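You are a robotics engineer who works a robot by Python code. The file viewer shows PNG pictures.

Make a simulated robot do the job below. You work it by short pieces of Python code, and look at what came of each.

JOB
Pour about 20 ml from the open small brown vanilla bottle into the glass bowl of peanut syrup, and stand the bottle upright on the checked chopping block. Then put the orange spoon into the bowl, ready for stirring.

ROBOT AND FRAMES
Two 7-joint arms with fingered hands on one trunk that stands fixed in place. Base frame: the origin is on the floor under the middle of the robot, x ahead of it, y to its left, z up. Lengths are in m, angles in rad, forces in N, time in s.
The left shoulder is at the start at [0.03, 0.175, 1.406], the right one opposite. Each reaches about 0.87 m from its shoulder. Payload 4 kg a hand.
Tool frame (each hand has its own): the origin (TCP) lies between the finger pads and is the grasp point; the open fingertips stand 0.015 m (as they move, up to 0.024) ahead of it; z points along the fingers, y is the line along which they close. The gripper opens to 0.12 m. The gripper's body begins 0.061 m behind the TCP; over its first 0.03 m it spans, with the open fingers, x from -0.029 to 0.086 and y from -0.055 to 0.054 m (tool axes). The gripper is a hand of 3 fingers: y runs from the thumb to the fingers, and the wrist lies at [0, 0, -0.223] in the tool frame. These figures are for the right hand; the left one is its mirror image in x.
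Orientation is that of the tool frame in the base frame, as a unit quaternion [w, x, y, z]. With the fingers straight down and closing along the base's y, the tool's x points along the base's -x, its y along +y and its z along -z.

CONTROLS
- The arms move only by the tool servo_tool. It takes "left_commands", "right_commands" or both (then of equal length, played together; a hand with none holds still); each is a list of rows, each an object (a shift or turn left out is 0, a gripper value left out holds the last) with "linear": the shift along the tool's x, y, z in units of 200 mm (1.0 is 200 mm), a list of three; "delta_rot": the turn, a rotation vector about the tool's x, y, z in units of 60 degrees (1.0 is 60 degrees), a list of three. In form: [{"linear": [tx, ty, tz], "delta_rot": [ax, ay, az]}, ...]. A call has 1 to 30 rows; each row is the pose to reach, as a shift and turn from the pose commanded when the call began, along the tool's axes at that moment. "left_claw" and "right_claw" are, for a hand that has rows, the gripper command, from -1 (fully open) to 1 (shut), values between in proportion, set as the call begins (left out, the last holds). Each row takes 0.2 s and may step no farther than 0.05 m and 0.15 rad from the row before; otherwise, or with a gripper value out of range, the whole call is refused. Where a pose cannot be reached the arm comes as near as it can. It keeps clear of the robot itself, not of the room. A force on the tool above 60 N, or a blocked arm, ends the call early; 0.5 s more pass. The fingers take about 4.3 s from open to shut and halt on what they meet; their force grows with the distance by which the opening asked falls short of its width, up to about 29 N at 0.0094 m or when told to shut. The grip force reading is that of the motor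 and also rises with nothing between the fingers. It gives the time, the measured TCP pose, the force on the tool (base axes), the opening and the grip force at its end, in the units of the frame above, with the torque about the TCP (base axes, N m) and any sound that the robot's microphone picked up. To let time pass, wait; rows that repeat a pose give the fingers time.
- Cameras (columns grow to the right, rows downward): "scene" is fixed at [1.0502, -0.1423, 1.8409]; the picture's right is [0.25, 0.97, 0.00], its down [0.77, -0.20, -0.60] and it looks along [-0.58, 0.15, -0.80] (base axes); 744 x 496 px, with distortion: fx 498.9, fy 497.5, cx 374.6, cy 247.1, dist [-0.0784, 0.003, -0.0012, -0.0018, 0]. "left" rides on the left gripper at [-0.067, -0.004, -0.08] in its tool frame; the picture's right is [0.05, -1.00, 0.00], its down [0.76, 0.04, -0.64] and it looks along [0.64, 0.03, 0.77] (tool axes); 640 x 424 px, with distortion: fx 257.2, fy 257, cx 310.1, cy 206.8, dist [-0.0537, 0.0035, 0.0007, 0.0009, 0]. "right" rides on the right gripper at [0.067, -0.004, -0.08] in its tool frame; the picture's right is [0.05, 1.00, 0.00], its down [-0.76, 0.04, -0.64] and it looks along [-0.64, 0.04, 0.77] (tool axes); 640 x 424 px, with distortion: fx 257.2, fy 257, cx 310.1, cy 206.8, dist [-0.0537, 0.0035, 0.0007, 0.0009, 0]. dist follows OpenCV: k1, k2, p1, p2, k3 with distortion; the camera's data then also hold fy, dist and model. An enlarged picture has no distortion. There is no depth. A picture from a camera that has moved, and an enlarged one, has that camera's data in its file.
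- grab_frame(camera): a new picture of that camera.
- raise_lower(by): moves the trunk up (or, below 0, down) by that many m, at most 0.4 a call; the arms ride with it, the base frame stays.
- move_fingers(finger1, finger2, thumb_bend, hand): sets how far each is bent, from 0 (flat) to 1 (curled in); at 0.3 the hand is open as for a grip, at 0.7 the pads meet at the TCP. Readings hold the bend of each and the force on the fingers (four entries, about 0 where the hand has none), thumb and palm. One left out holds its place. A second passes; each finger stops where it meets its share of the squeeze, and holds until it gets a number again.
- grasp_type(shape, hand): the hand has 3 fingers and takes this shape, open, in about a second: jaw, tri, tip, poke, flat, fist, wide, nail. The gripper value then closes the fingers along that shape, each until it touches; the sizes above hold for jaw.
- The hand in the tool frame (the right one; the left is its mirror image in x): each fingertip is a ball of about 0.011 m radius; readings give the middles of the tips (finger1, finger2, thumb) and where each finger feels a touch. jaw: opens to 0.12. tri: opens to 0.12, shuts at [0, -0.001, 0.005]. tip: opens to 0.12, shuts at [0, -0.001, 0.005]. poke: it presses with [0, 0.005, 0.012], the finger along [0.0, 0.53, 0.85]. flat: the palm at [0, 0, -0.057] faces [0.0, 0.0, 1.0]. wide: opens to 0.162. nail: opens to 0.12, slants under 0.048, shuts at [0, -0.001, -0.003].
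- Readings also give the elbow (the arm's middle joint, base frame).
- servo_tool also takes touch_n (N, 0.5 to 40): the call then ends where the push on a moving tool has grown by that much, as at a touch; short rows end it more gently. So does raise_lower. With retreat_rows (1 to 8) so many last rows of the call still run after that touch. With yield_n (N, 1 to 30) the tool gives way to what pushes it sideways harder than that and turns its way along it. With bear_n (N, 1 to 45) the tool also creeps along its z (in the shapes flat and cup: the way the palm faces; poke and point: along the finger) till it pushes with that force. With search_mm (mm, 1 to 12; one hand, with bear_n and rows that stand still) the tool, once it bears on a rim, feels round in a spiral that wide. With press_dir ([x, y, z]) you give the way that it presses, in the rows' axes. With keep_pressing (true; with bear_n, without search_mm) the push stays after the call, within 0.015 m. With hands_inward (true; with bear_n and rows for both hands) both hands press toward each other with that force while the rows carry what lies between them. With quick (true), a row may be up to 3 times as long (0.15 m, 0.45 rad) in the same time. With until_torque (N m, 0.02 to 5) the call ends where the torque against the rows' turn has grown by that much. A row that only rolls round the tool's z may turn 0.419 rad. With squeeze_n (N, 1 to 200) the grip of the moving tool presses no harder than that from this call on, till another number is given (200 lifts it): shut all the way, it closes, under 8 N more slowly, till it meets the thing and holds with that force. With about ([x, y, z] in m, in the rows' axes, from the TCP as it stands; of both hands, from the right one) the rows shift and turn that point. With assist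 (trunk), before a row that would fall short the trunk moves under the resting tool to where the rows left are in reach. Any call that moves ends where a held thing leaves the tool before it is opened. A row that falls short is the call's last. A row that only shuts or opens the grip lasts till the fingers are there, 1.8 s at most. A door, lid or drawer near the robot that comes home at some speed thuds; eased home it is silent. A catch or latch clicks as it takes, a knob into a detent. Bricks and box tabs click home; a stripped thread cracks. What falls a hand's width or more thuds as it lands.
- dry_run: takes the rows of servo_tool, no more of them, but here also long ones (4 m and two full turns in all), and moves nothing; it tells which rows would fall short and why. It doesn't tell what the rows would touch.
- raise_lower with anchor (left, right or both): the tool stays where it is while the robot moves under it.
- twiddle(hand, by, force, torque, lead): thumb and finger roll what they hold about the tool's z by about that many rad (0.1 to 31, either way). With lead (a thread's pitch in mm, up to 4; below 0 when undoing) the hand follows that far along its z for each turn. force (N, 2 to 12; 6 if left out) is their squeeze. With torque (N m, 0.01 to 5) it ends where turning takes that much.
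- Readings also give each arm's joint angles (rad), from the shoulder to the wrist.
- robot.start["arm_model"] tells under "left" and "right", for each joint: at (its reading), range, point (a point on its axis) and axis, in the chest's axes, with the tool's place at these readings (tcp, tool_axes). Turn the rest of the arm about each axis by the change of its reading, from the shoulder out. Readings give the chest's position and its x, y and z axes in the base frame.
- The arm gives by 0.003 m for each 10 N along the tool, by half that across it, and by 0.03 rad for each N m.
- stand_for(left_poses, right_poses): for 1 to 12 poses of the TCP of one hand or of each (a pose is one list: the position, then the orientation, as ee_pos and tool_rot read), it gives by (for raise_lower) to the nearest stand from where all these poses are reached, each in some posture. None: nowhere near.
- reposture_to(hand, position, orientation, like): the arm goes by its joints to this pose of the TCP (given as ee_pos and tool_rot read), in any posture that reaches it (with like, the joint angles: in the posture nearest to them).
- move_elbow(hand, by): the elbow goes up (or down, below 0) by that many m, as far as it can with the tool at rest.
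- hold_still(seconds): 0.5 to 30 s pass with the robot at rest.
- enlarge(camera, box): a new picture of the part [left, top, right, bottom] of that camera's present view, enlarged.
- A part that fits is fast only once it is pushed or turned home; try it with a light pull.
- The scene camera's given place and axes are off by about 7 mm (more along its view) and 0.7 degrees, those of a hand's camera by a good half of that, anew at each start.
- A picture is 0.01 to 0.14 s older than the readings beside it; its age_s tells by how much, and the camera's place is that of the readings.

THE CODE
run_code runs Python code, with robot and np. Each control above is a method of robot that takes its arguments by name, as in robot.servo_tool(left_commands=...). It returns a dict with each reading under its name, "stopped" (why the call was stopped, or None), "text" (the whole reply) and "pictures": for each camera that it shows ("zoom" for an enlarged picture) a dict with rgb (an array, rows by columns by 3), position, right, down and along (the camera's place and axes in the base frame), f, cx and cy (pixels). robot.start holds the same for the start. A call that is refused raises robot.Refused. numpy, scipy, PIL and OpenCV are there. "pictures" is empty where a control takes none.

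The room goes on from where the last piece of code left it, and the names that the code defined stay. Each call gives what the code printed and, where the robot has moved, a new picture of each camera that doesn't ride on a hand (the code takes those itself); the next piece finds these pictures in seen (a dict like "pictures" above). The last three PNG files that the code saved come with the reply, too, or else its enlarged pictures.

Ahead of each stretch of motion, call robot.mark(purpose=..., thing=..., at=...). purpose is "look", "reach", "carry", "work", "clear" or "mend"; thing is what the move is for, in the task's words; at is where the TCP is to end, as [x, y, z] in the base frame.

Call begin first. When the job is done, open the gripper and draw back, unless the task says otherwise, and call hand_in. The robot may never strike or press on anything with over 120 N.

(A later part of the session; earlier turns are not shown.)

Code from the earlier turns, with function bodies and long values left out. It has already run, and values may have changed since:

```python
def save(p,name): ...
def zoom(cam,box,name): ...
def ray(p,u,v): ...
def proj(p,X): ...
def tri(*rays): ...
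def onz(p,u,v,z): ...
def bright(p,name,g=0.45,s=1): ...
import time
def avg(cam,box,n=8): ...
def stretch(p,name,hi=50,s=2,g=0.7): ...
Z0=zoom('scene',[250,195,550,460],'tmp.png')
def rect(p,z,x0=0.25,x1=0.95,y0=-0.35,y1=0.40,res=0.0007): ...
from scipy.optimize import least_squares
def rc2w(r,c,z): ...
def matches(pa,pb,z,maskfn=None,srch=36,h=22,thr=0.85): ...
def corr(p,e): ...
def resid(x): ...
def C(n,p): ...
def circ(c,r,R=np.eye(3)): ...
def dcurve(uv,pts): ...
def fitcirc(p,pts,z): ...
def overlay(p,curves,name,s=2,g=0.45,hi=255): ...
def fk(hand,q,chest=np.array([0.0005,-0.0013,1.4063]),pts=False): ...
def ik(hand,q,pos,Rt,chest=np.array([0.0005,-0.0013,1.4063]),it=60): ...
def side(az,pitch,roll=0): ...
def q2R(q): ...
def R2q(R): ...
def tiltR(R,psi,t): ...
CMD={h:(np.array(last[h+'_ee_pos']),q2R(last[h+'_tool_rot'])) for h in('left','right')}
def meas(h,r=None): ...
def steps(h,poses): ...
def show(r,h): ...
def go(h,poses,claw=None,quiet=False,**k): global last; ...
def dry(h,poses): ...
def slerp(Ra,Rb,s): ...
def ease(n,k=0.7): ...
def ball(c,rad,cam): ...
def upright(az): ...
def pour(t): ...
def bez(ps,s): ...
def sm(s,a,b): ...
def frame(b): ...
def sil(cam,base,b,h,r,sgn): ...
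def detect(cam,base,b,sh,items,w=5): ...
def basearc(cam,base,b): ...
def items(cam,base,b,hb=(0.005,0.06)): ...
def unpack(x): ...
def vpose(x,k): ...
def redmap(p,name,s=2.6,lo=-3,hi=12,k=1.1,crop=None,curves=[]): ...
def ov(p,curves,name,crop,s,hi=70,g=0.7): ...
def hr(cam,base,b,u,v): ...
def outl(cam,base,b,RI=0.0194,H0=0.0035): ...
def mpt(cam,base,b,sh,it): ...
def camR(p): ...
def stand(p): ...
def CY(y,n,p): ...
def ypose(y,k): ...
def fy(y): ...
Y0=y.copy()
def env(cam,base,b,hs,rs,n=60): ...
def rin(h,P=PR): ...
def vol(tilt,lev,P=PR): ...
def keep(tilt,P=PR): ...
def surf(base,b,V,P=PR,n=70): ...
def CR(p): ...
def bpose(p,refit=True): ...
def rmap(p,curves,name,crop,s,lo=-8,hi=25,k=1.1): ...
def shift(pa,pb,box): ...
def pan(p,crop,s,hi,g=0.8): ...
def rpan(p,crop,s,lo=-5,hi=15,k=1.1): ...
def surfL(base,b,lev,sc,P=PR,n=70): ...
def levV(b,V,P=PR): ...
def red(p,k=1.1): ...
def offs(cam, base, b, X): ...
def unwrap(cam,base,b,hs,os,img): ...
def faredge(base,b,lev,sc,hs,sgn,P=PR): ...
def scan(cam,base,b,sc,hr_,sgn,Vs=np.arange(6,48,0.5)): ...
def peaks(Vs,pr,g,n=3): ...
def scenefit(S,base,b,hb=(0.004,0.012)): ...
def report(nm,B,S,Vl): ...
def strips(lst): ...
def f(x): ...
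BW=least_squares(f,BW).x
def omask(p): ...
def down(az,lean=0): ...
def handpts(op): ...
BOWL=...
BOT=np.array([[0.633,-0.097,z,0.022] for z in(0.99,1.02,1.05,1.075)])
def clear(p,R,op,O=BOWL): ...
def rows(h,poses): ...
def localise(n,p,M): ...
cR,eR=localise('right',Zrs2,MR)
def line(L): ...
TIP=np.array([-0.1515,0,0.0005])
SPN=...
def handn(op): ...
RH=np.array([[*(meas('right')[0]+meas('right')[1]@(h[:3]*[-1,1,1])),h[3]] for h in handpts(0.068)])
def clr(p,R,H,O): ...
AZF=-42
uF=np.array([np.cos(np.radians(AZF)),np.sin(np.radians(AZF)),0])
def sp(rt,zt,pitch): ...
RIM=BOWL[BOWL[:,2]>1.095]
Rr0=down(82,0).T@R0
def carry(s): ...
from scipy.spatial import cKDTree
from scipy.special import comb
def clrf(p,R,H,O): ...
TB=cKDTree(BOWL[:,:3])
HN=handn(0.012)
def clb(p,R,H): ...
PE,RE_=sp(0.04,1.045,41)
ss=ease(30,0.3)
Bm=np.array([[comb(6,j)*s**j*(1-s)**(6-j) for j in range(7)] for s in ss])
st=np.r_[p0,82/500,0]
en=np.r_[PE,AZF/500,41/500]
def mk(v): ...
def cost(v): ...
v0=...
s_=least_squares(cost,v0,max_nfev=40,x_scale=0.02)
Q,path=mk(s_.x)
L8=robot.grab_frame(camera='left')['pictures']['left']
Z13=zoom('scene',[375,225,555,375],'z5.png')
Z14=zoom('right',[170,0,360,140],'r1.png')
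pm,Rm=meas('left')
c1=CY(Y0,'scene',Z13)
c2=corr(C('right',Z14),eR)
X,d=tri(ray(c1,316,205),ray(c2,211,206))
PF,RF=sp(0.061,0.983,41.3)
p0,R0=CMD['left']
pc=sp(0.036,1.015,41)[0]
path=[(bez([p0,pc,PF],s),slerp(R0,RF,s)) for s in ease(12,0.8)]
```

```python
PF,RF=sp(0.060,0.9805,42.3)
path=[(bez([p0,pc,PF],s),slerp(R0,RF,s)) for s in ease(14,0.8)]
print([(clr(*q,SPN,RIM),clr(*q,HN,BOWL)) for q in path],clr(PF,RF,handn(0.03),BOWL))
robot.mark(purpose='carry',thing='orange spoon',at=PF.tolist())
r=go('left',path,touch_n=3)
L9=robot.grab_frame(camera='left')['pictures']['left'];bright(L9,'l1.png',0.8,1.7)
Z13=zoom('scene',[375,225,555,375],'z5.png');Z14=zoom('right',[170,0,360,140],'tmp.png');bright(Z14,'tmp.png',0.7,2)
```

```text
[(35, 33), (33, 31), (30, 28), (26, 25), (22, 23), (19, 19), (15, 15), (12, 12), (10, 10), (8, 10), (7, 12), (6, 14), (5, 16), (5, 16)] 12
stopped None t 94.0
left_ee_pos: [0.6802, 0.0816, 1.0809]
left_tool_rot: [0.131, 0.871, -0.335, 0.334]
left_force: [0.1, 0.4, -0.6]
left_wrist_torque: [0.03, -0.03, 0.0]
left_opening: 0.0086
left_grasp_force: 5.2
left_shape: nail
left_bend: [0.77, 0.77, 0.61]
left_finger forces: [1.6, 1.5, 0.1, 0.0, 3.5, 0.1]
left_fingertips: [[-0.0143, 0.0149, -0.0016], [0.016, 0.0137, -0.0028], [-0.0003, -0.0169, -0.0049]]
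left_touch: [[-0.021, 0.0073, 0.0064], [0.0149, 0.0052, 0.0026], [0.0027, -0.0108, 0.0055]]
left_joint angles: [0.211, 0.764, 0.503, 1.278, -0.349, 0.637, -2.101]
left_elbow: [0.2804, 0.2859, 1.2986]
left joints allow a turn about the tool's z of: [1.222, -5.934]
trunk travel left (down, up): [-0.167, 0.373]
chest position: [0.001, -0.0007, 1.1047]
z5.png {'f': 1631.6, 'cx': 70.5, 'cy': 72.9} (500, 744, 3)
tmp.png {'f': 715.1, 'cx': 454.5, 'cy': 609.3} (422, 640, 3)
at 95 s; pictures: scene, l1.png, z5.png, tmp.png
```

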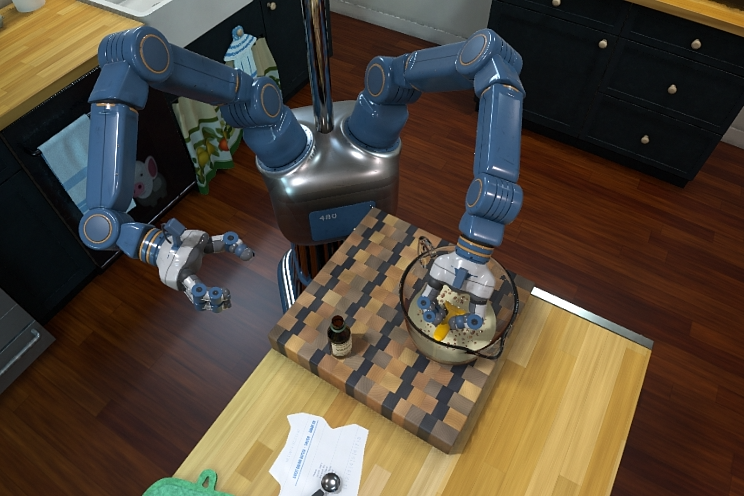

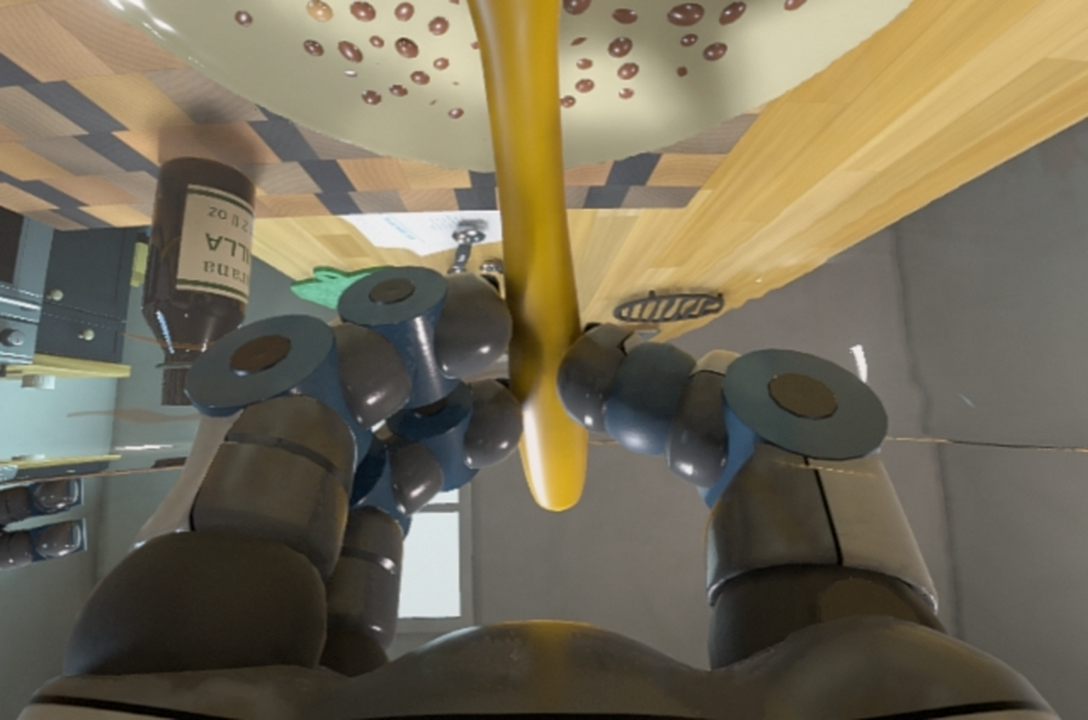

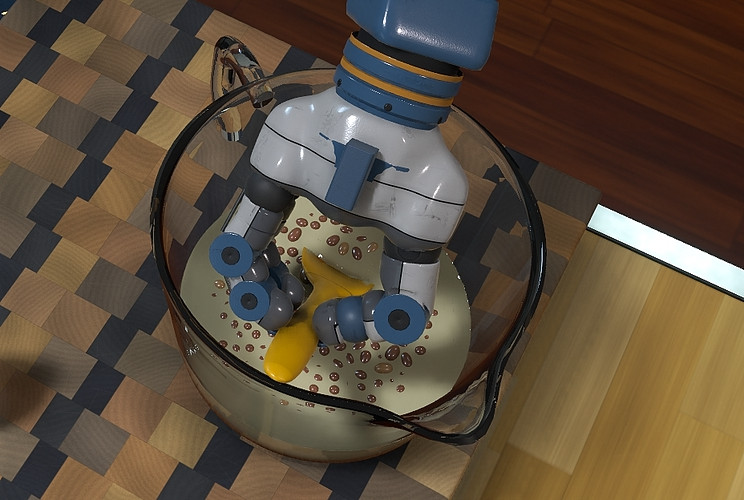

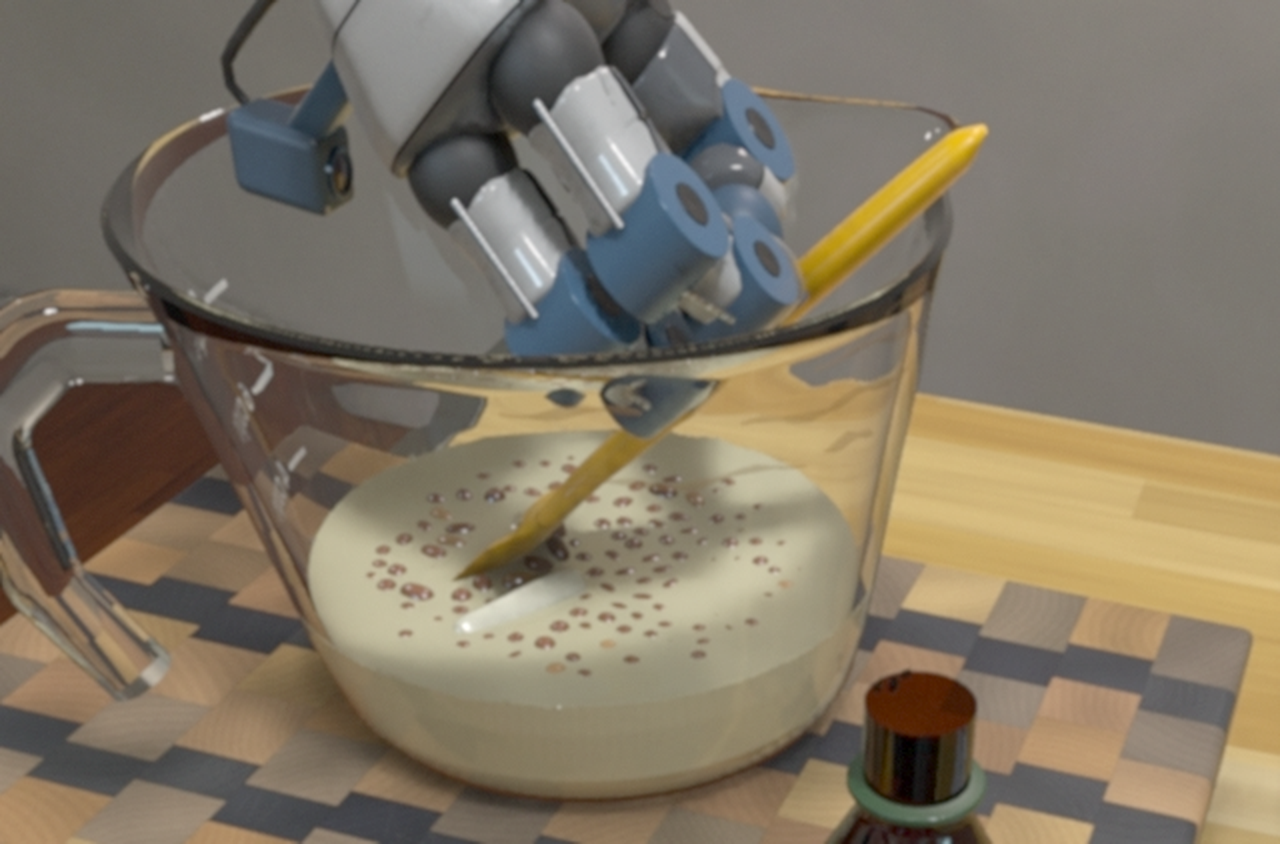

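```python
PF2=PF+[0,0,-0.0035]
print(clr(PF2,RF,handn(0.034),BOWL))
robot.mark(purpose='carry',thing='orange spoon',at=PF2.tolist())
r=go('left',[((PF+PF2)/2,RF),(PF2,RF)],touch_n=1.5,quiet=True);print(r['stopped'],r['left_ee_pos'],r['left_force'],r['left_finger forces'])
robot.mark(purpose='clear',thing='orange spoon',at=[0.52,0.24,1.21])
r=go('left',[CMD['left']],claw=1-2*0.034/0.12)
time.sleep(1)
L10=robot.grab_frame(camera='left')['pictures']['left'];bright(L10,'l1.png',0.8,1.7)
Z13=zoom('scene',[375,225,555,375],'z5.png');Z14=zoom('right',[170,0,360,140],'tmp.png');bright(Z14,'tmp.png',0.7,2)
```

```text
10
None [0.679, 0.0816, 1.0798] [0.0, -0.6, -0.3] [2.0, 1.7, 0.0, 0.1, 4.1, 0.0]
stopped None t 96.7
left_ee_pos: [0.6794, 0.0816, 1.0793]
left_tool_rot: [0.131, 0.872, -0.334, 0.333]
left_force: [-0.5, -0.1, -0.4]
left_mean force: [-0.17, -0.11, 0.32]
left_wrist_torque: [-0.02, -0.01, 0.01]
left_opening: 0.0342
left_grasp_force: 0.0
left_shape: nail
left_bend: [0.64, 0.64, 0.52]
left_finger forces: [0.0, 0.0, 0.1, 0.1, 0.0, 0.1]
left_fingertips: [[-0.0148, 0.0278, -0.0028], [0.0149, 0.0265, -0.0036], [-0.0008, -0.0287, -0.0048]]
left_joint angles: [0.213, 0.768, 0.501, 1.285, -0.351, 0.628, -2.101]
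left_elbow: [0.2812, 0.2844, 1.2983]
left joints allow a turn about the tool's z of: [1.222, -5.934]
trunk travel left (down, up): [-0.167, 0.373]
chest position: [0.001, -0.0008, 1.1047]
z5.png {'f': 1631.6, 'cx': 70.5, 'cy': 72.9} (500, 744, 3)
tmp.png {'f': 715.1, 'cx': 454.5, 'cy': 609.3} (422, 640, 3)
at 98 s; pictures: scene, l1.png, z5.png, tmp.png
```

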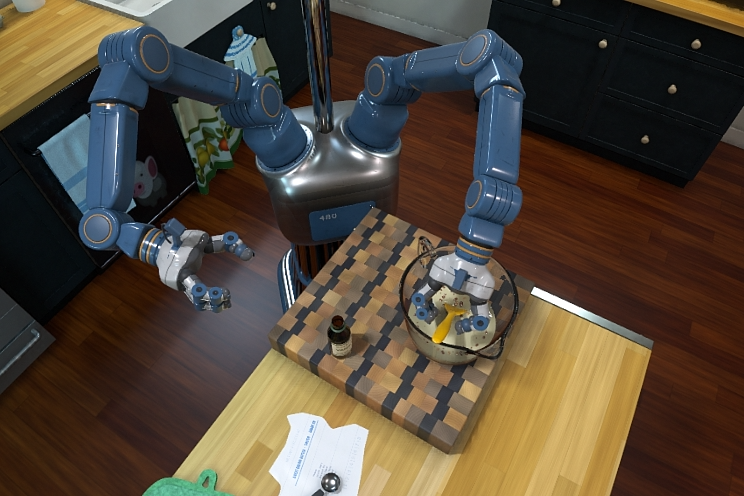

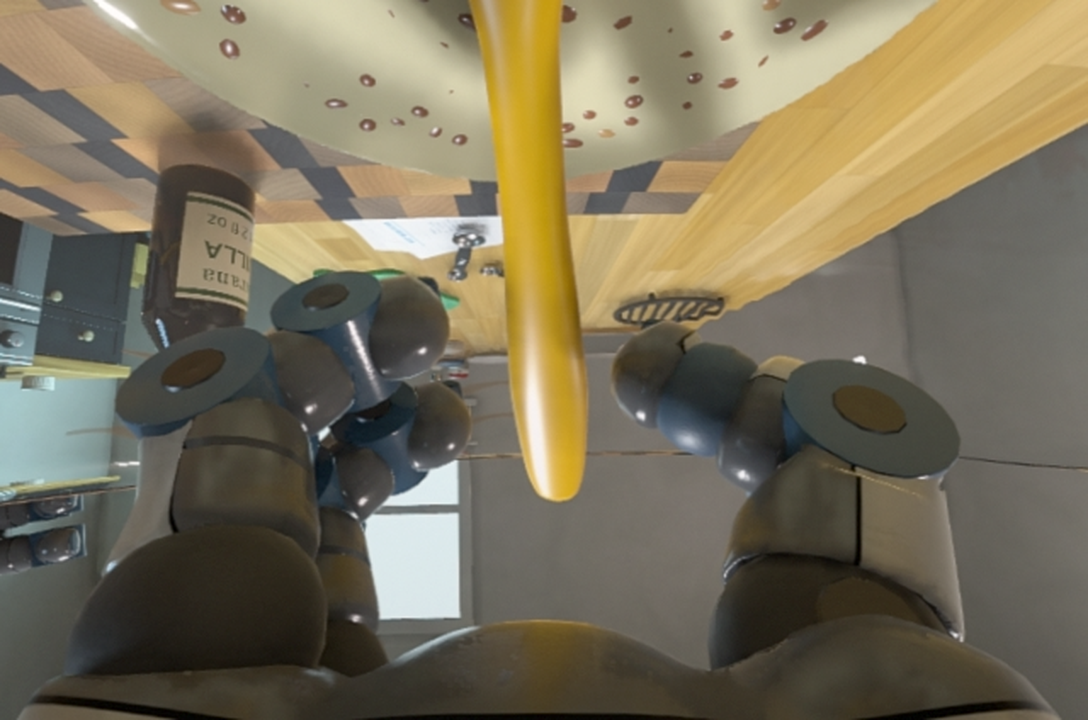

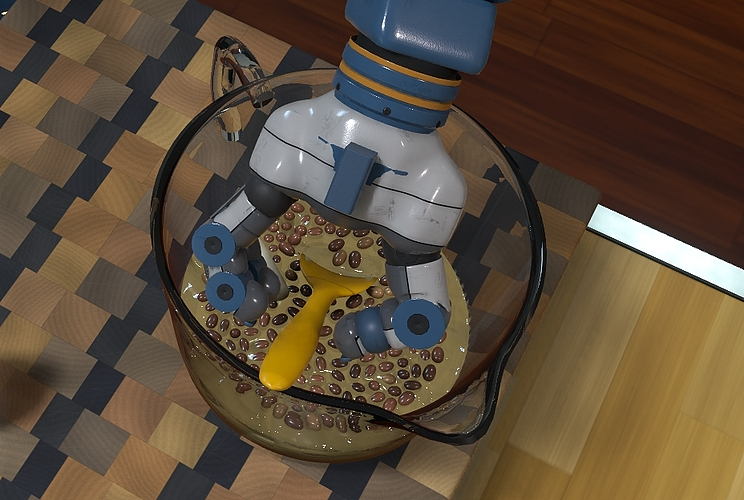

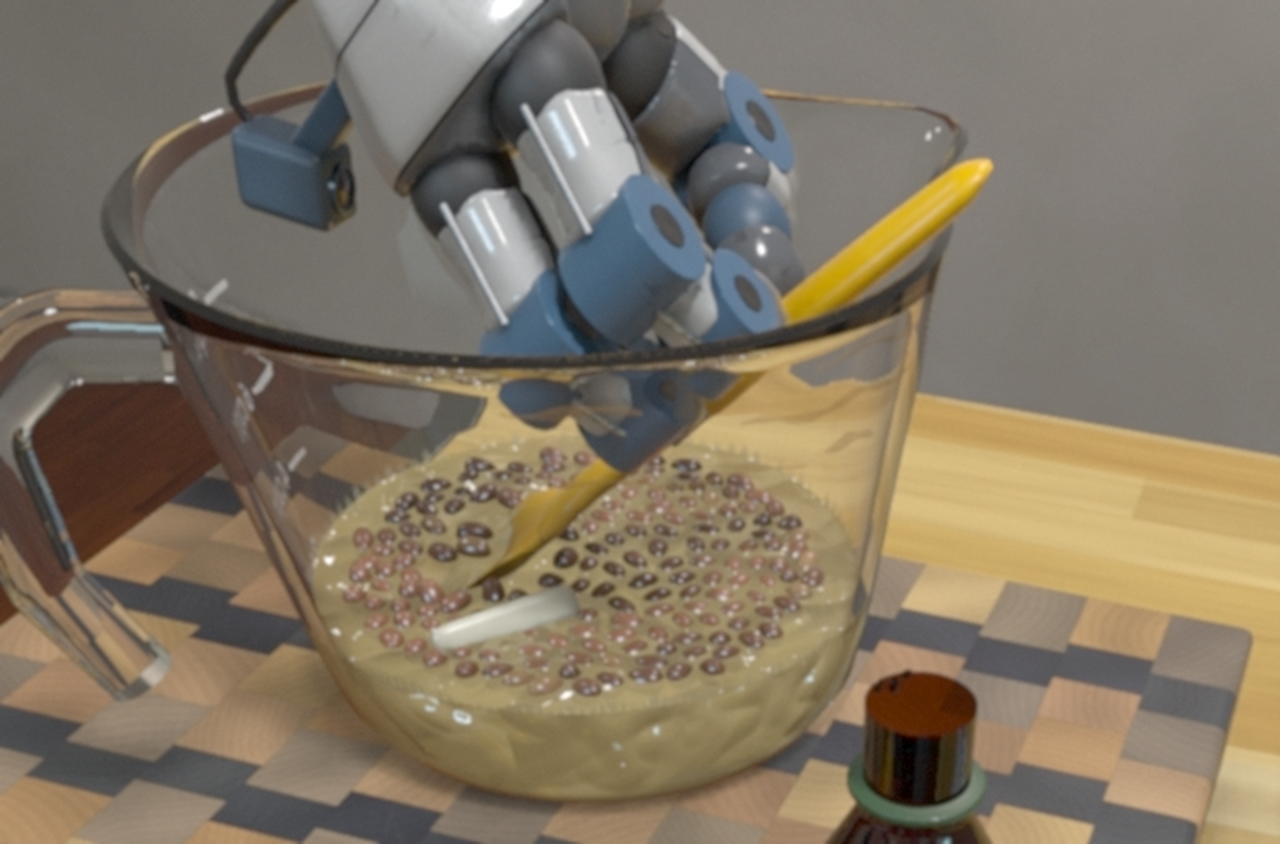

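```python
p0,R0=CMD['left'];PEND=np.array([0.50,0.23,1.20]);REND=down(-42,10)
path=[(bez([p0,p0-0.012*uF+[0,0,0.10],[0.62,0.14,1.21],PEND],s),slerp(R0,REND,sm(s,0.45,1))) for s in ease(16,0.7)]
def hn2(op):
    H=handn(op);H[15]=(-0.075,-0.004,-0.087,0.021);return H
cl=[clr(*q,hn2(0.034 if i<6 else 0.034+0.0056*(i-5)),BOWL) for i,q in enumerate(path)];print(cl)
cl2=[clr(*q,hn2(min(0.12,0.034+0.0056*(i+2.5))),BOWL) for i,q in enumerate(path)];print(cl2)
d=robot.dry_run(left_commands=rows('left',path))['text'];print(d,steps('left',path))
if d.startswith('every') and min(cl)>=8:
    robot.mark(purpose='clear',thing='orange spoon',at=PEND.tolist())
    if min(cl2)>=8: r=go('left',path,claw=-1)
    else:
        r=go('left',path[:6],quiet=True);print(r['stopped'])
        if not r['stopped']: r=go('left',path[6:],claw=-1)
    Z15=zoom('scene',[250,195,550,460],'z5.png');Z14=zoom('right',[150,0,390,220],'tmp.png');bright(Z14,'tmp.png',0.7,2)
```

```text
[12, 12, 15, 22, 33, 45, 57, 69, 71, 74, 78, 86, 93, 100, 108, 114]
[8, 11, 15, 22, 33, 45, 54, 61, 67, 73, 79, 89, 96, 105, 112, 117]
every row is in reach
left fingertips at the last pose, as now bent (base frame): [[0.47, 0.22, 1.2], [0.493, 0.201, 1.205], [0.519, 0.253, 1.204]] (np.float64(0.025059060183362375), 0.09906510774391335)
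stopped None t 106.2
left_ee_pos: [0.5008, 0.2318, 1.1986]
left_tool_rot: [0.033, 0.929, -0.359, 0.078]
left_force: [0.5, -0.4, 0.7]
left_wrist_torque: [0.0, 0.0, -0.03]
left_opening: 0.1189
left_grasp_force: 0.0
left_shape: nail
left_bend: [0.3, 0.29, 0.31]
left_finger forces: [0.0, 0.0, 0.1, 0.0, 0.1, 0.1]
left_fingertips: [[-0.0156, 0.0709, 0.0045], [0.0146, 0.0704, 0.0052], [-0.0003, -0.0702, 0.0029]]
left_joint angles: [0.264, 0.328, 0.456, 1.333, -0.393, 1.433, -2.124]
left_elbow: [0.1689, 0.2989, 1.3824]
left joints allow a turn about the tool's z of: [0.873, -5.236]
trunk travel left (down, up): [-0.167, 0.373]
chest position: [0.001, -0.0009, 1.1047]
z5.png {'f': 916.0, 'cx': 322.6, 'cy': 96.8} (500, 744, 3)
tmp.png {'f': 464.2, 'cx': 398.9, 'cy': 398.0} (422, 640, 3)
at 106 s; pictures: scene, z5.png, tmp.png
```

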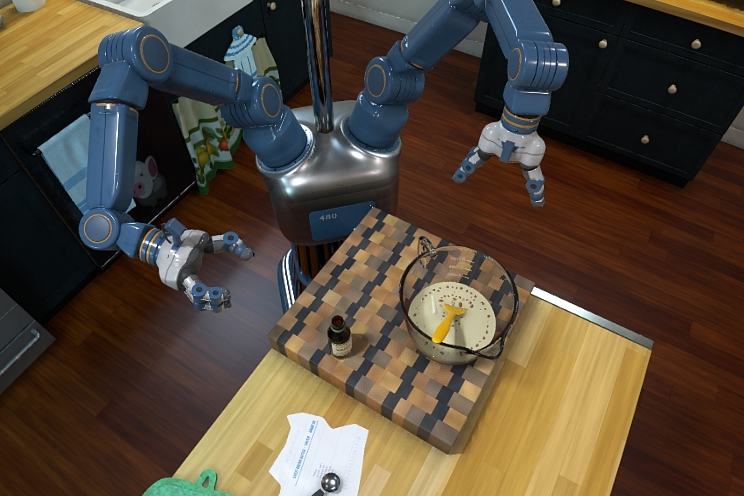

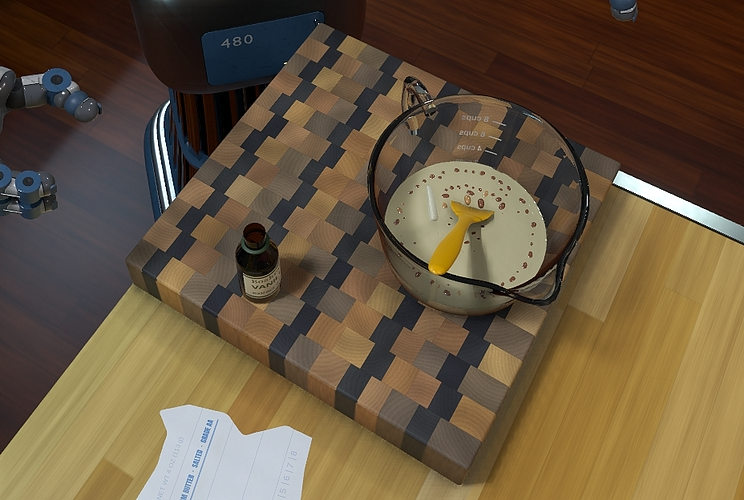

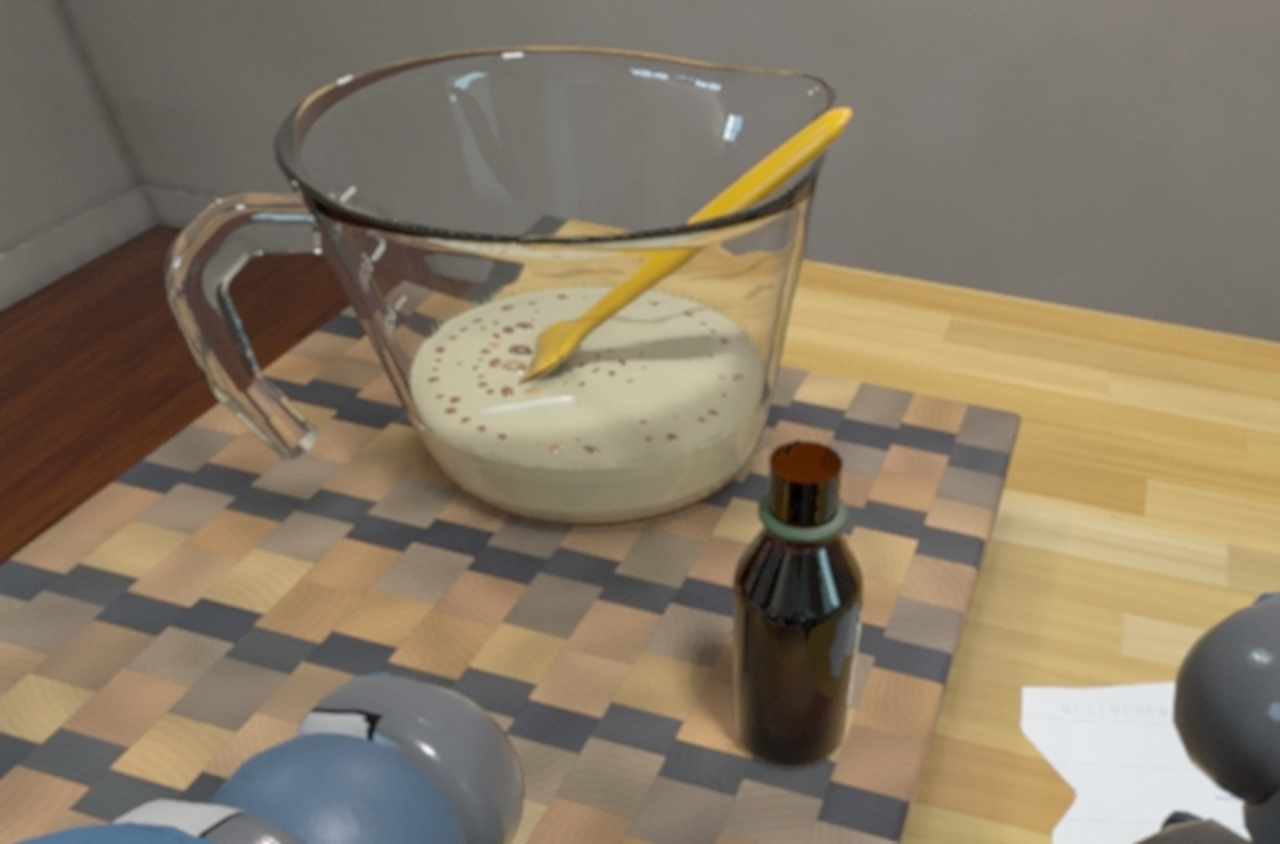

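```python
time.sleep(4)
Z16=zoom('scene',[375,225,555,375],'z5.png');Z17=zoom('scene',[250,195,550,460],'z6.png')
print('spoon end since release',shift(Z13,Z16,(255,355,305,395)),'bowl since start',shift(Z0,Z17,(510,255,590,315)),'block',shift(Z0,Z17,(400,400,500,490)))
```

```text
z5.png {'f': 1631.6, 'cx': 70.5, 'cy': 72.9} (500, 744, 3)
z6.png {'f': 916.0, 'cx': 322.6, 'cy': 96.8} (500, 744, 3)
spoon end since release (array([-0.773, -0.386]), 0.9798) bowl since start (array([ 0.074, -0.003]), 0.963) block (array([-0.025,  0.017]), 0.9997)
at 110 s; pictures: z5.png, z6.png
```

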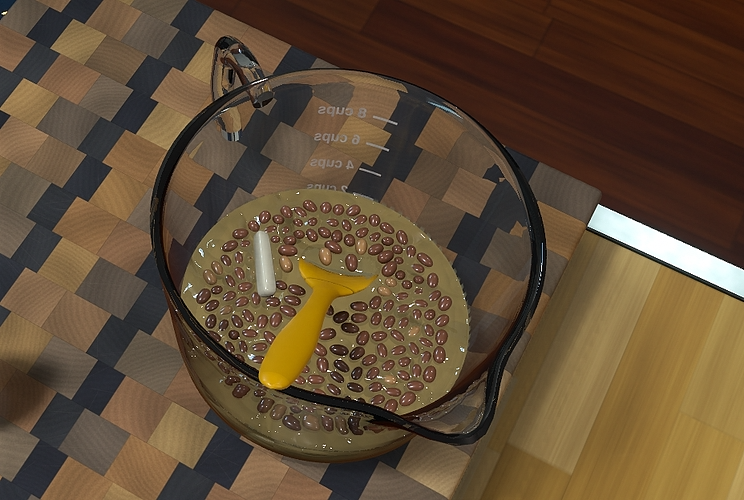

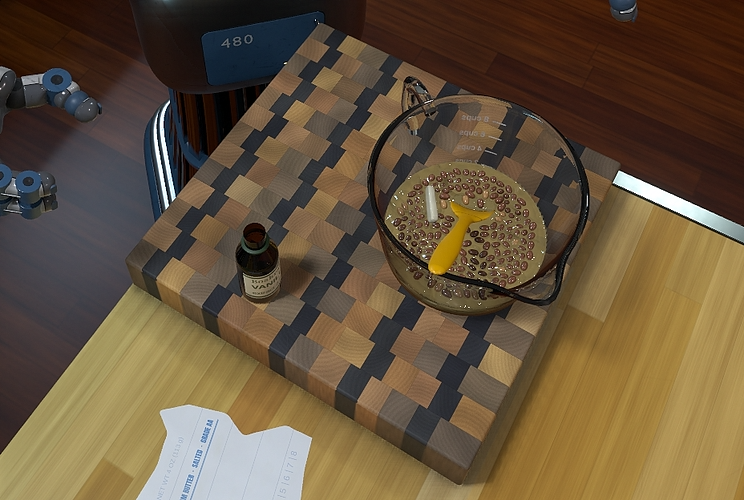

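Request:
hand_in()

```text
Handed in.
```

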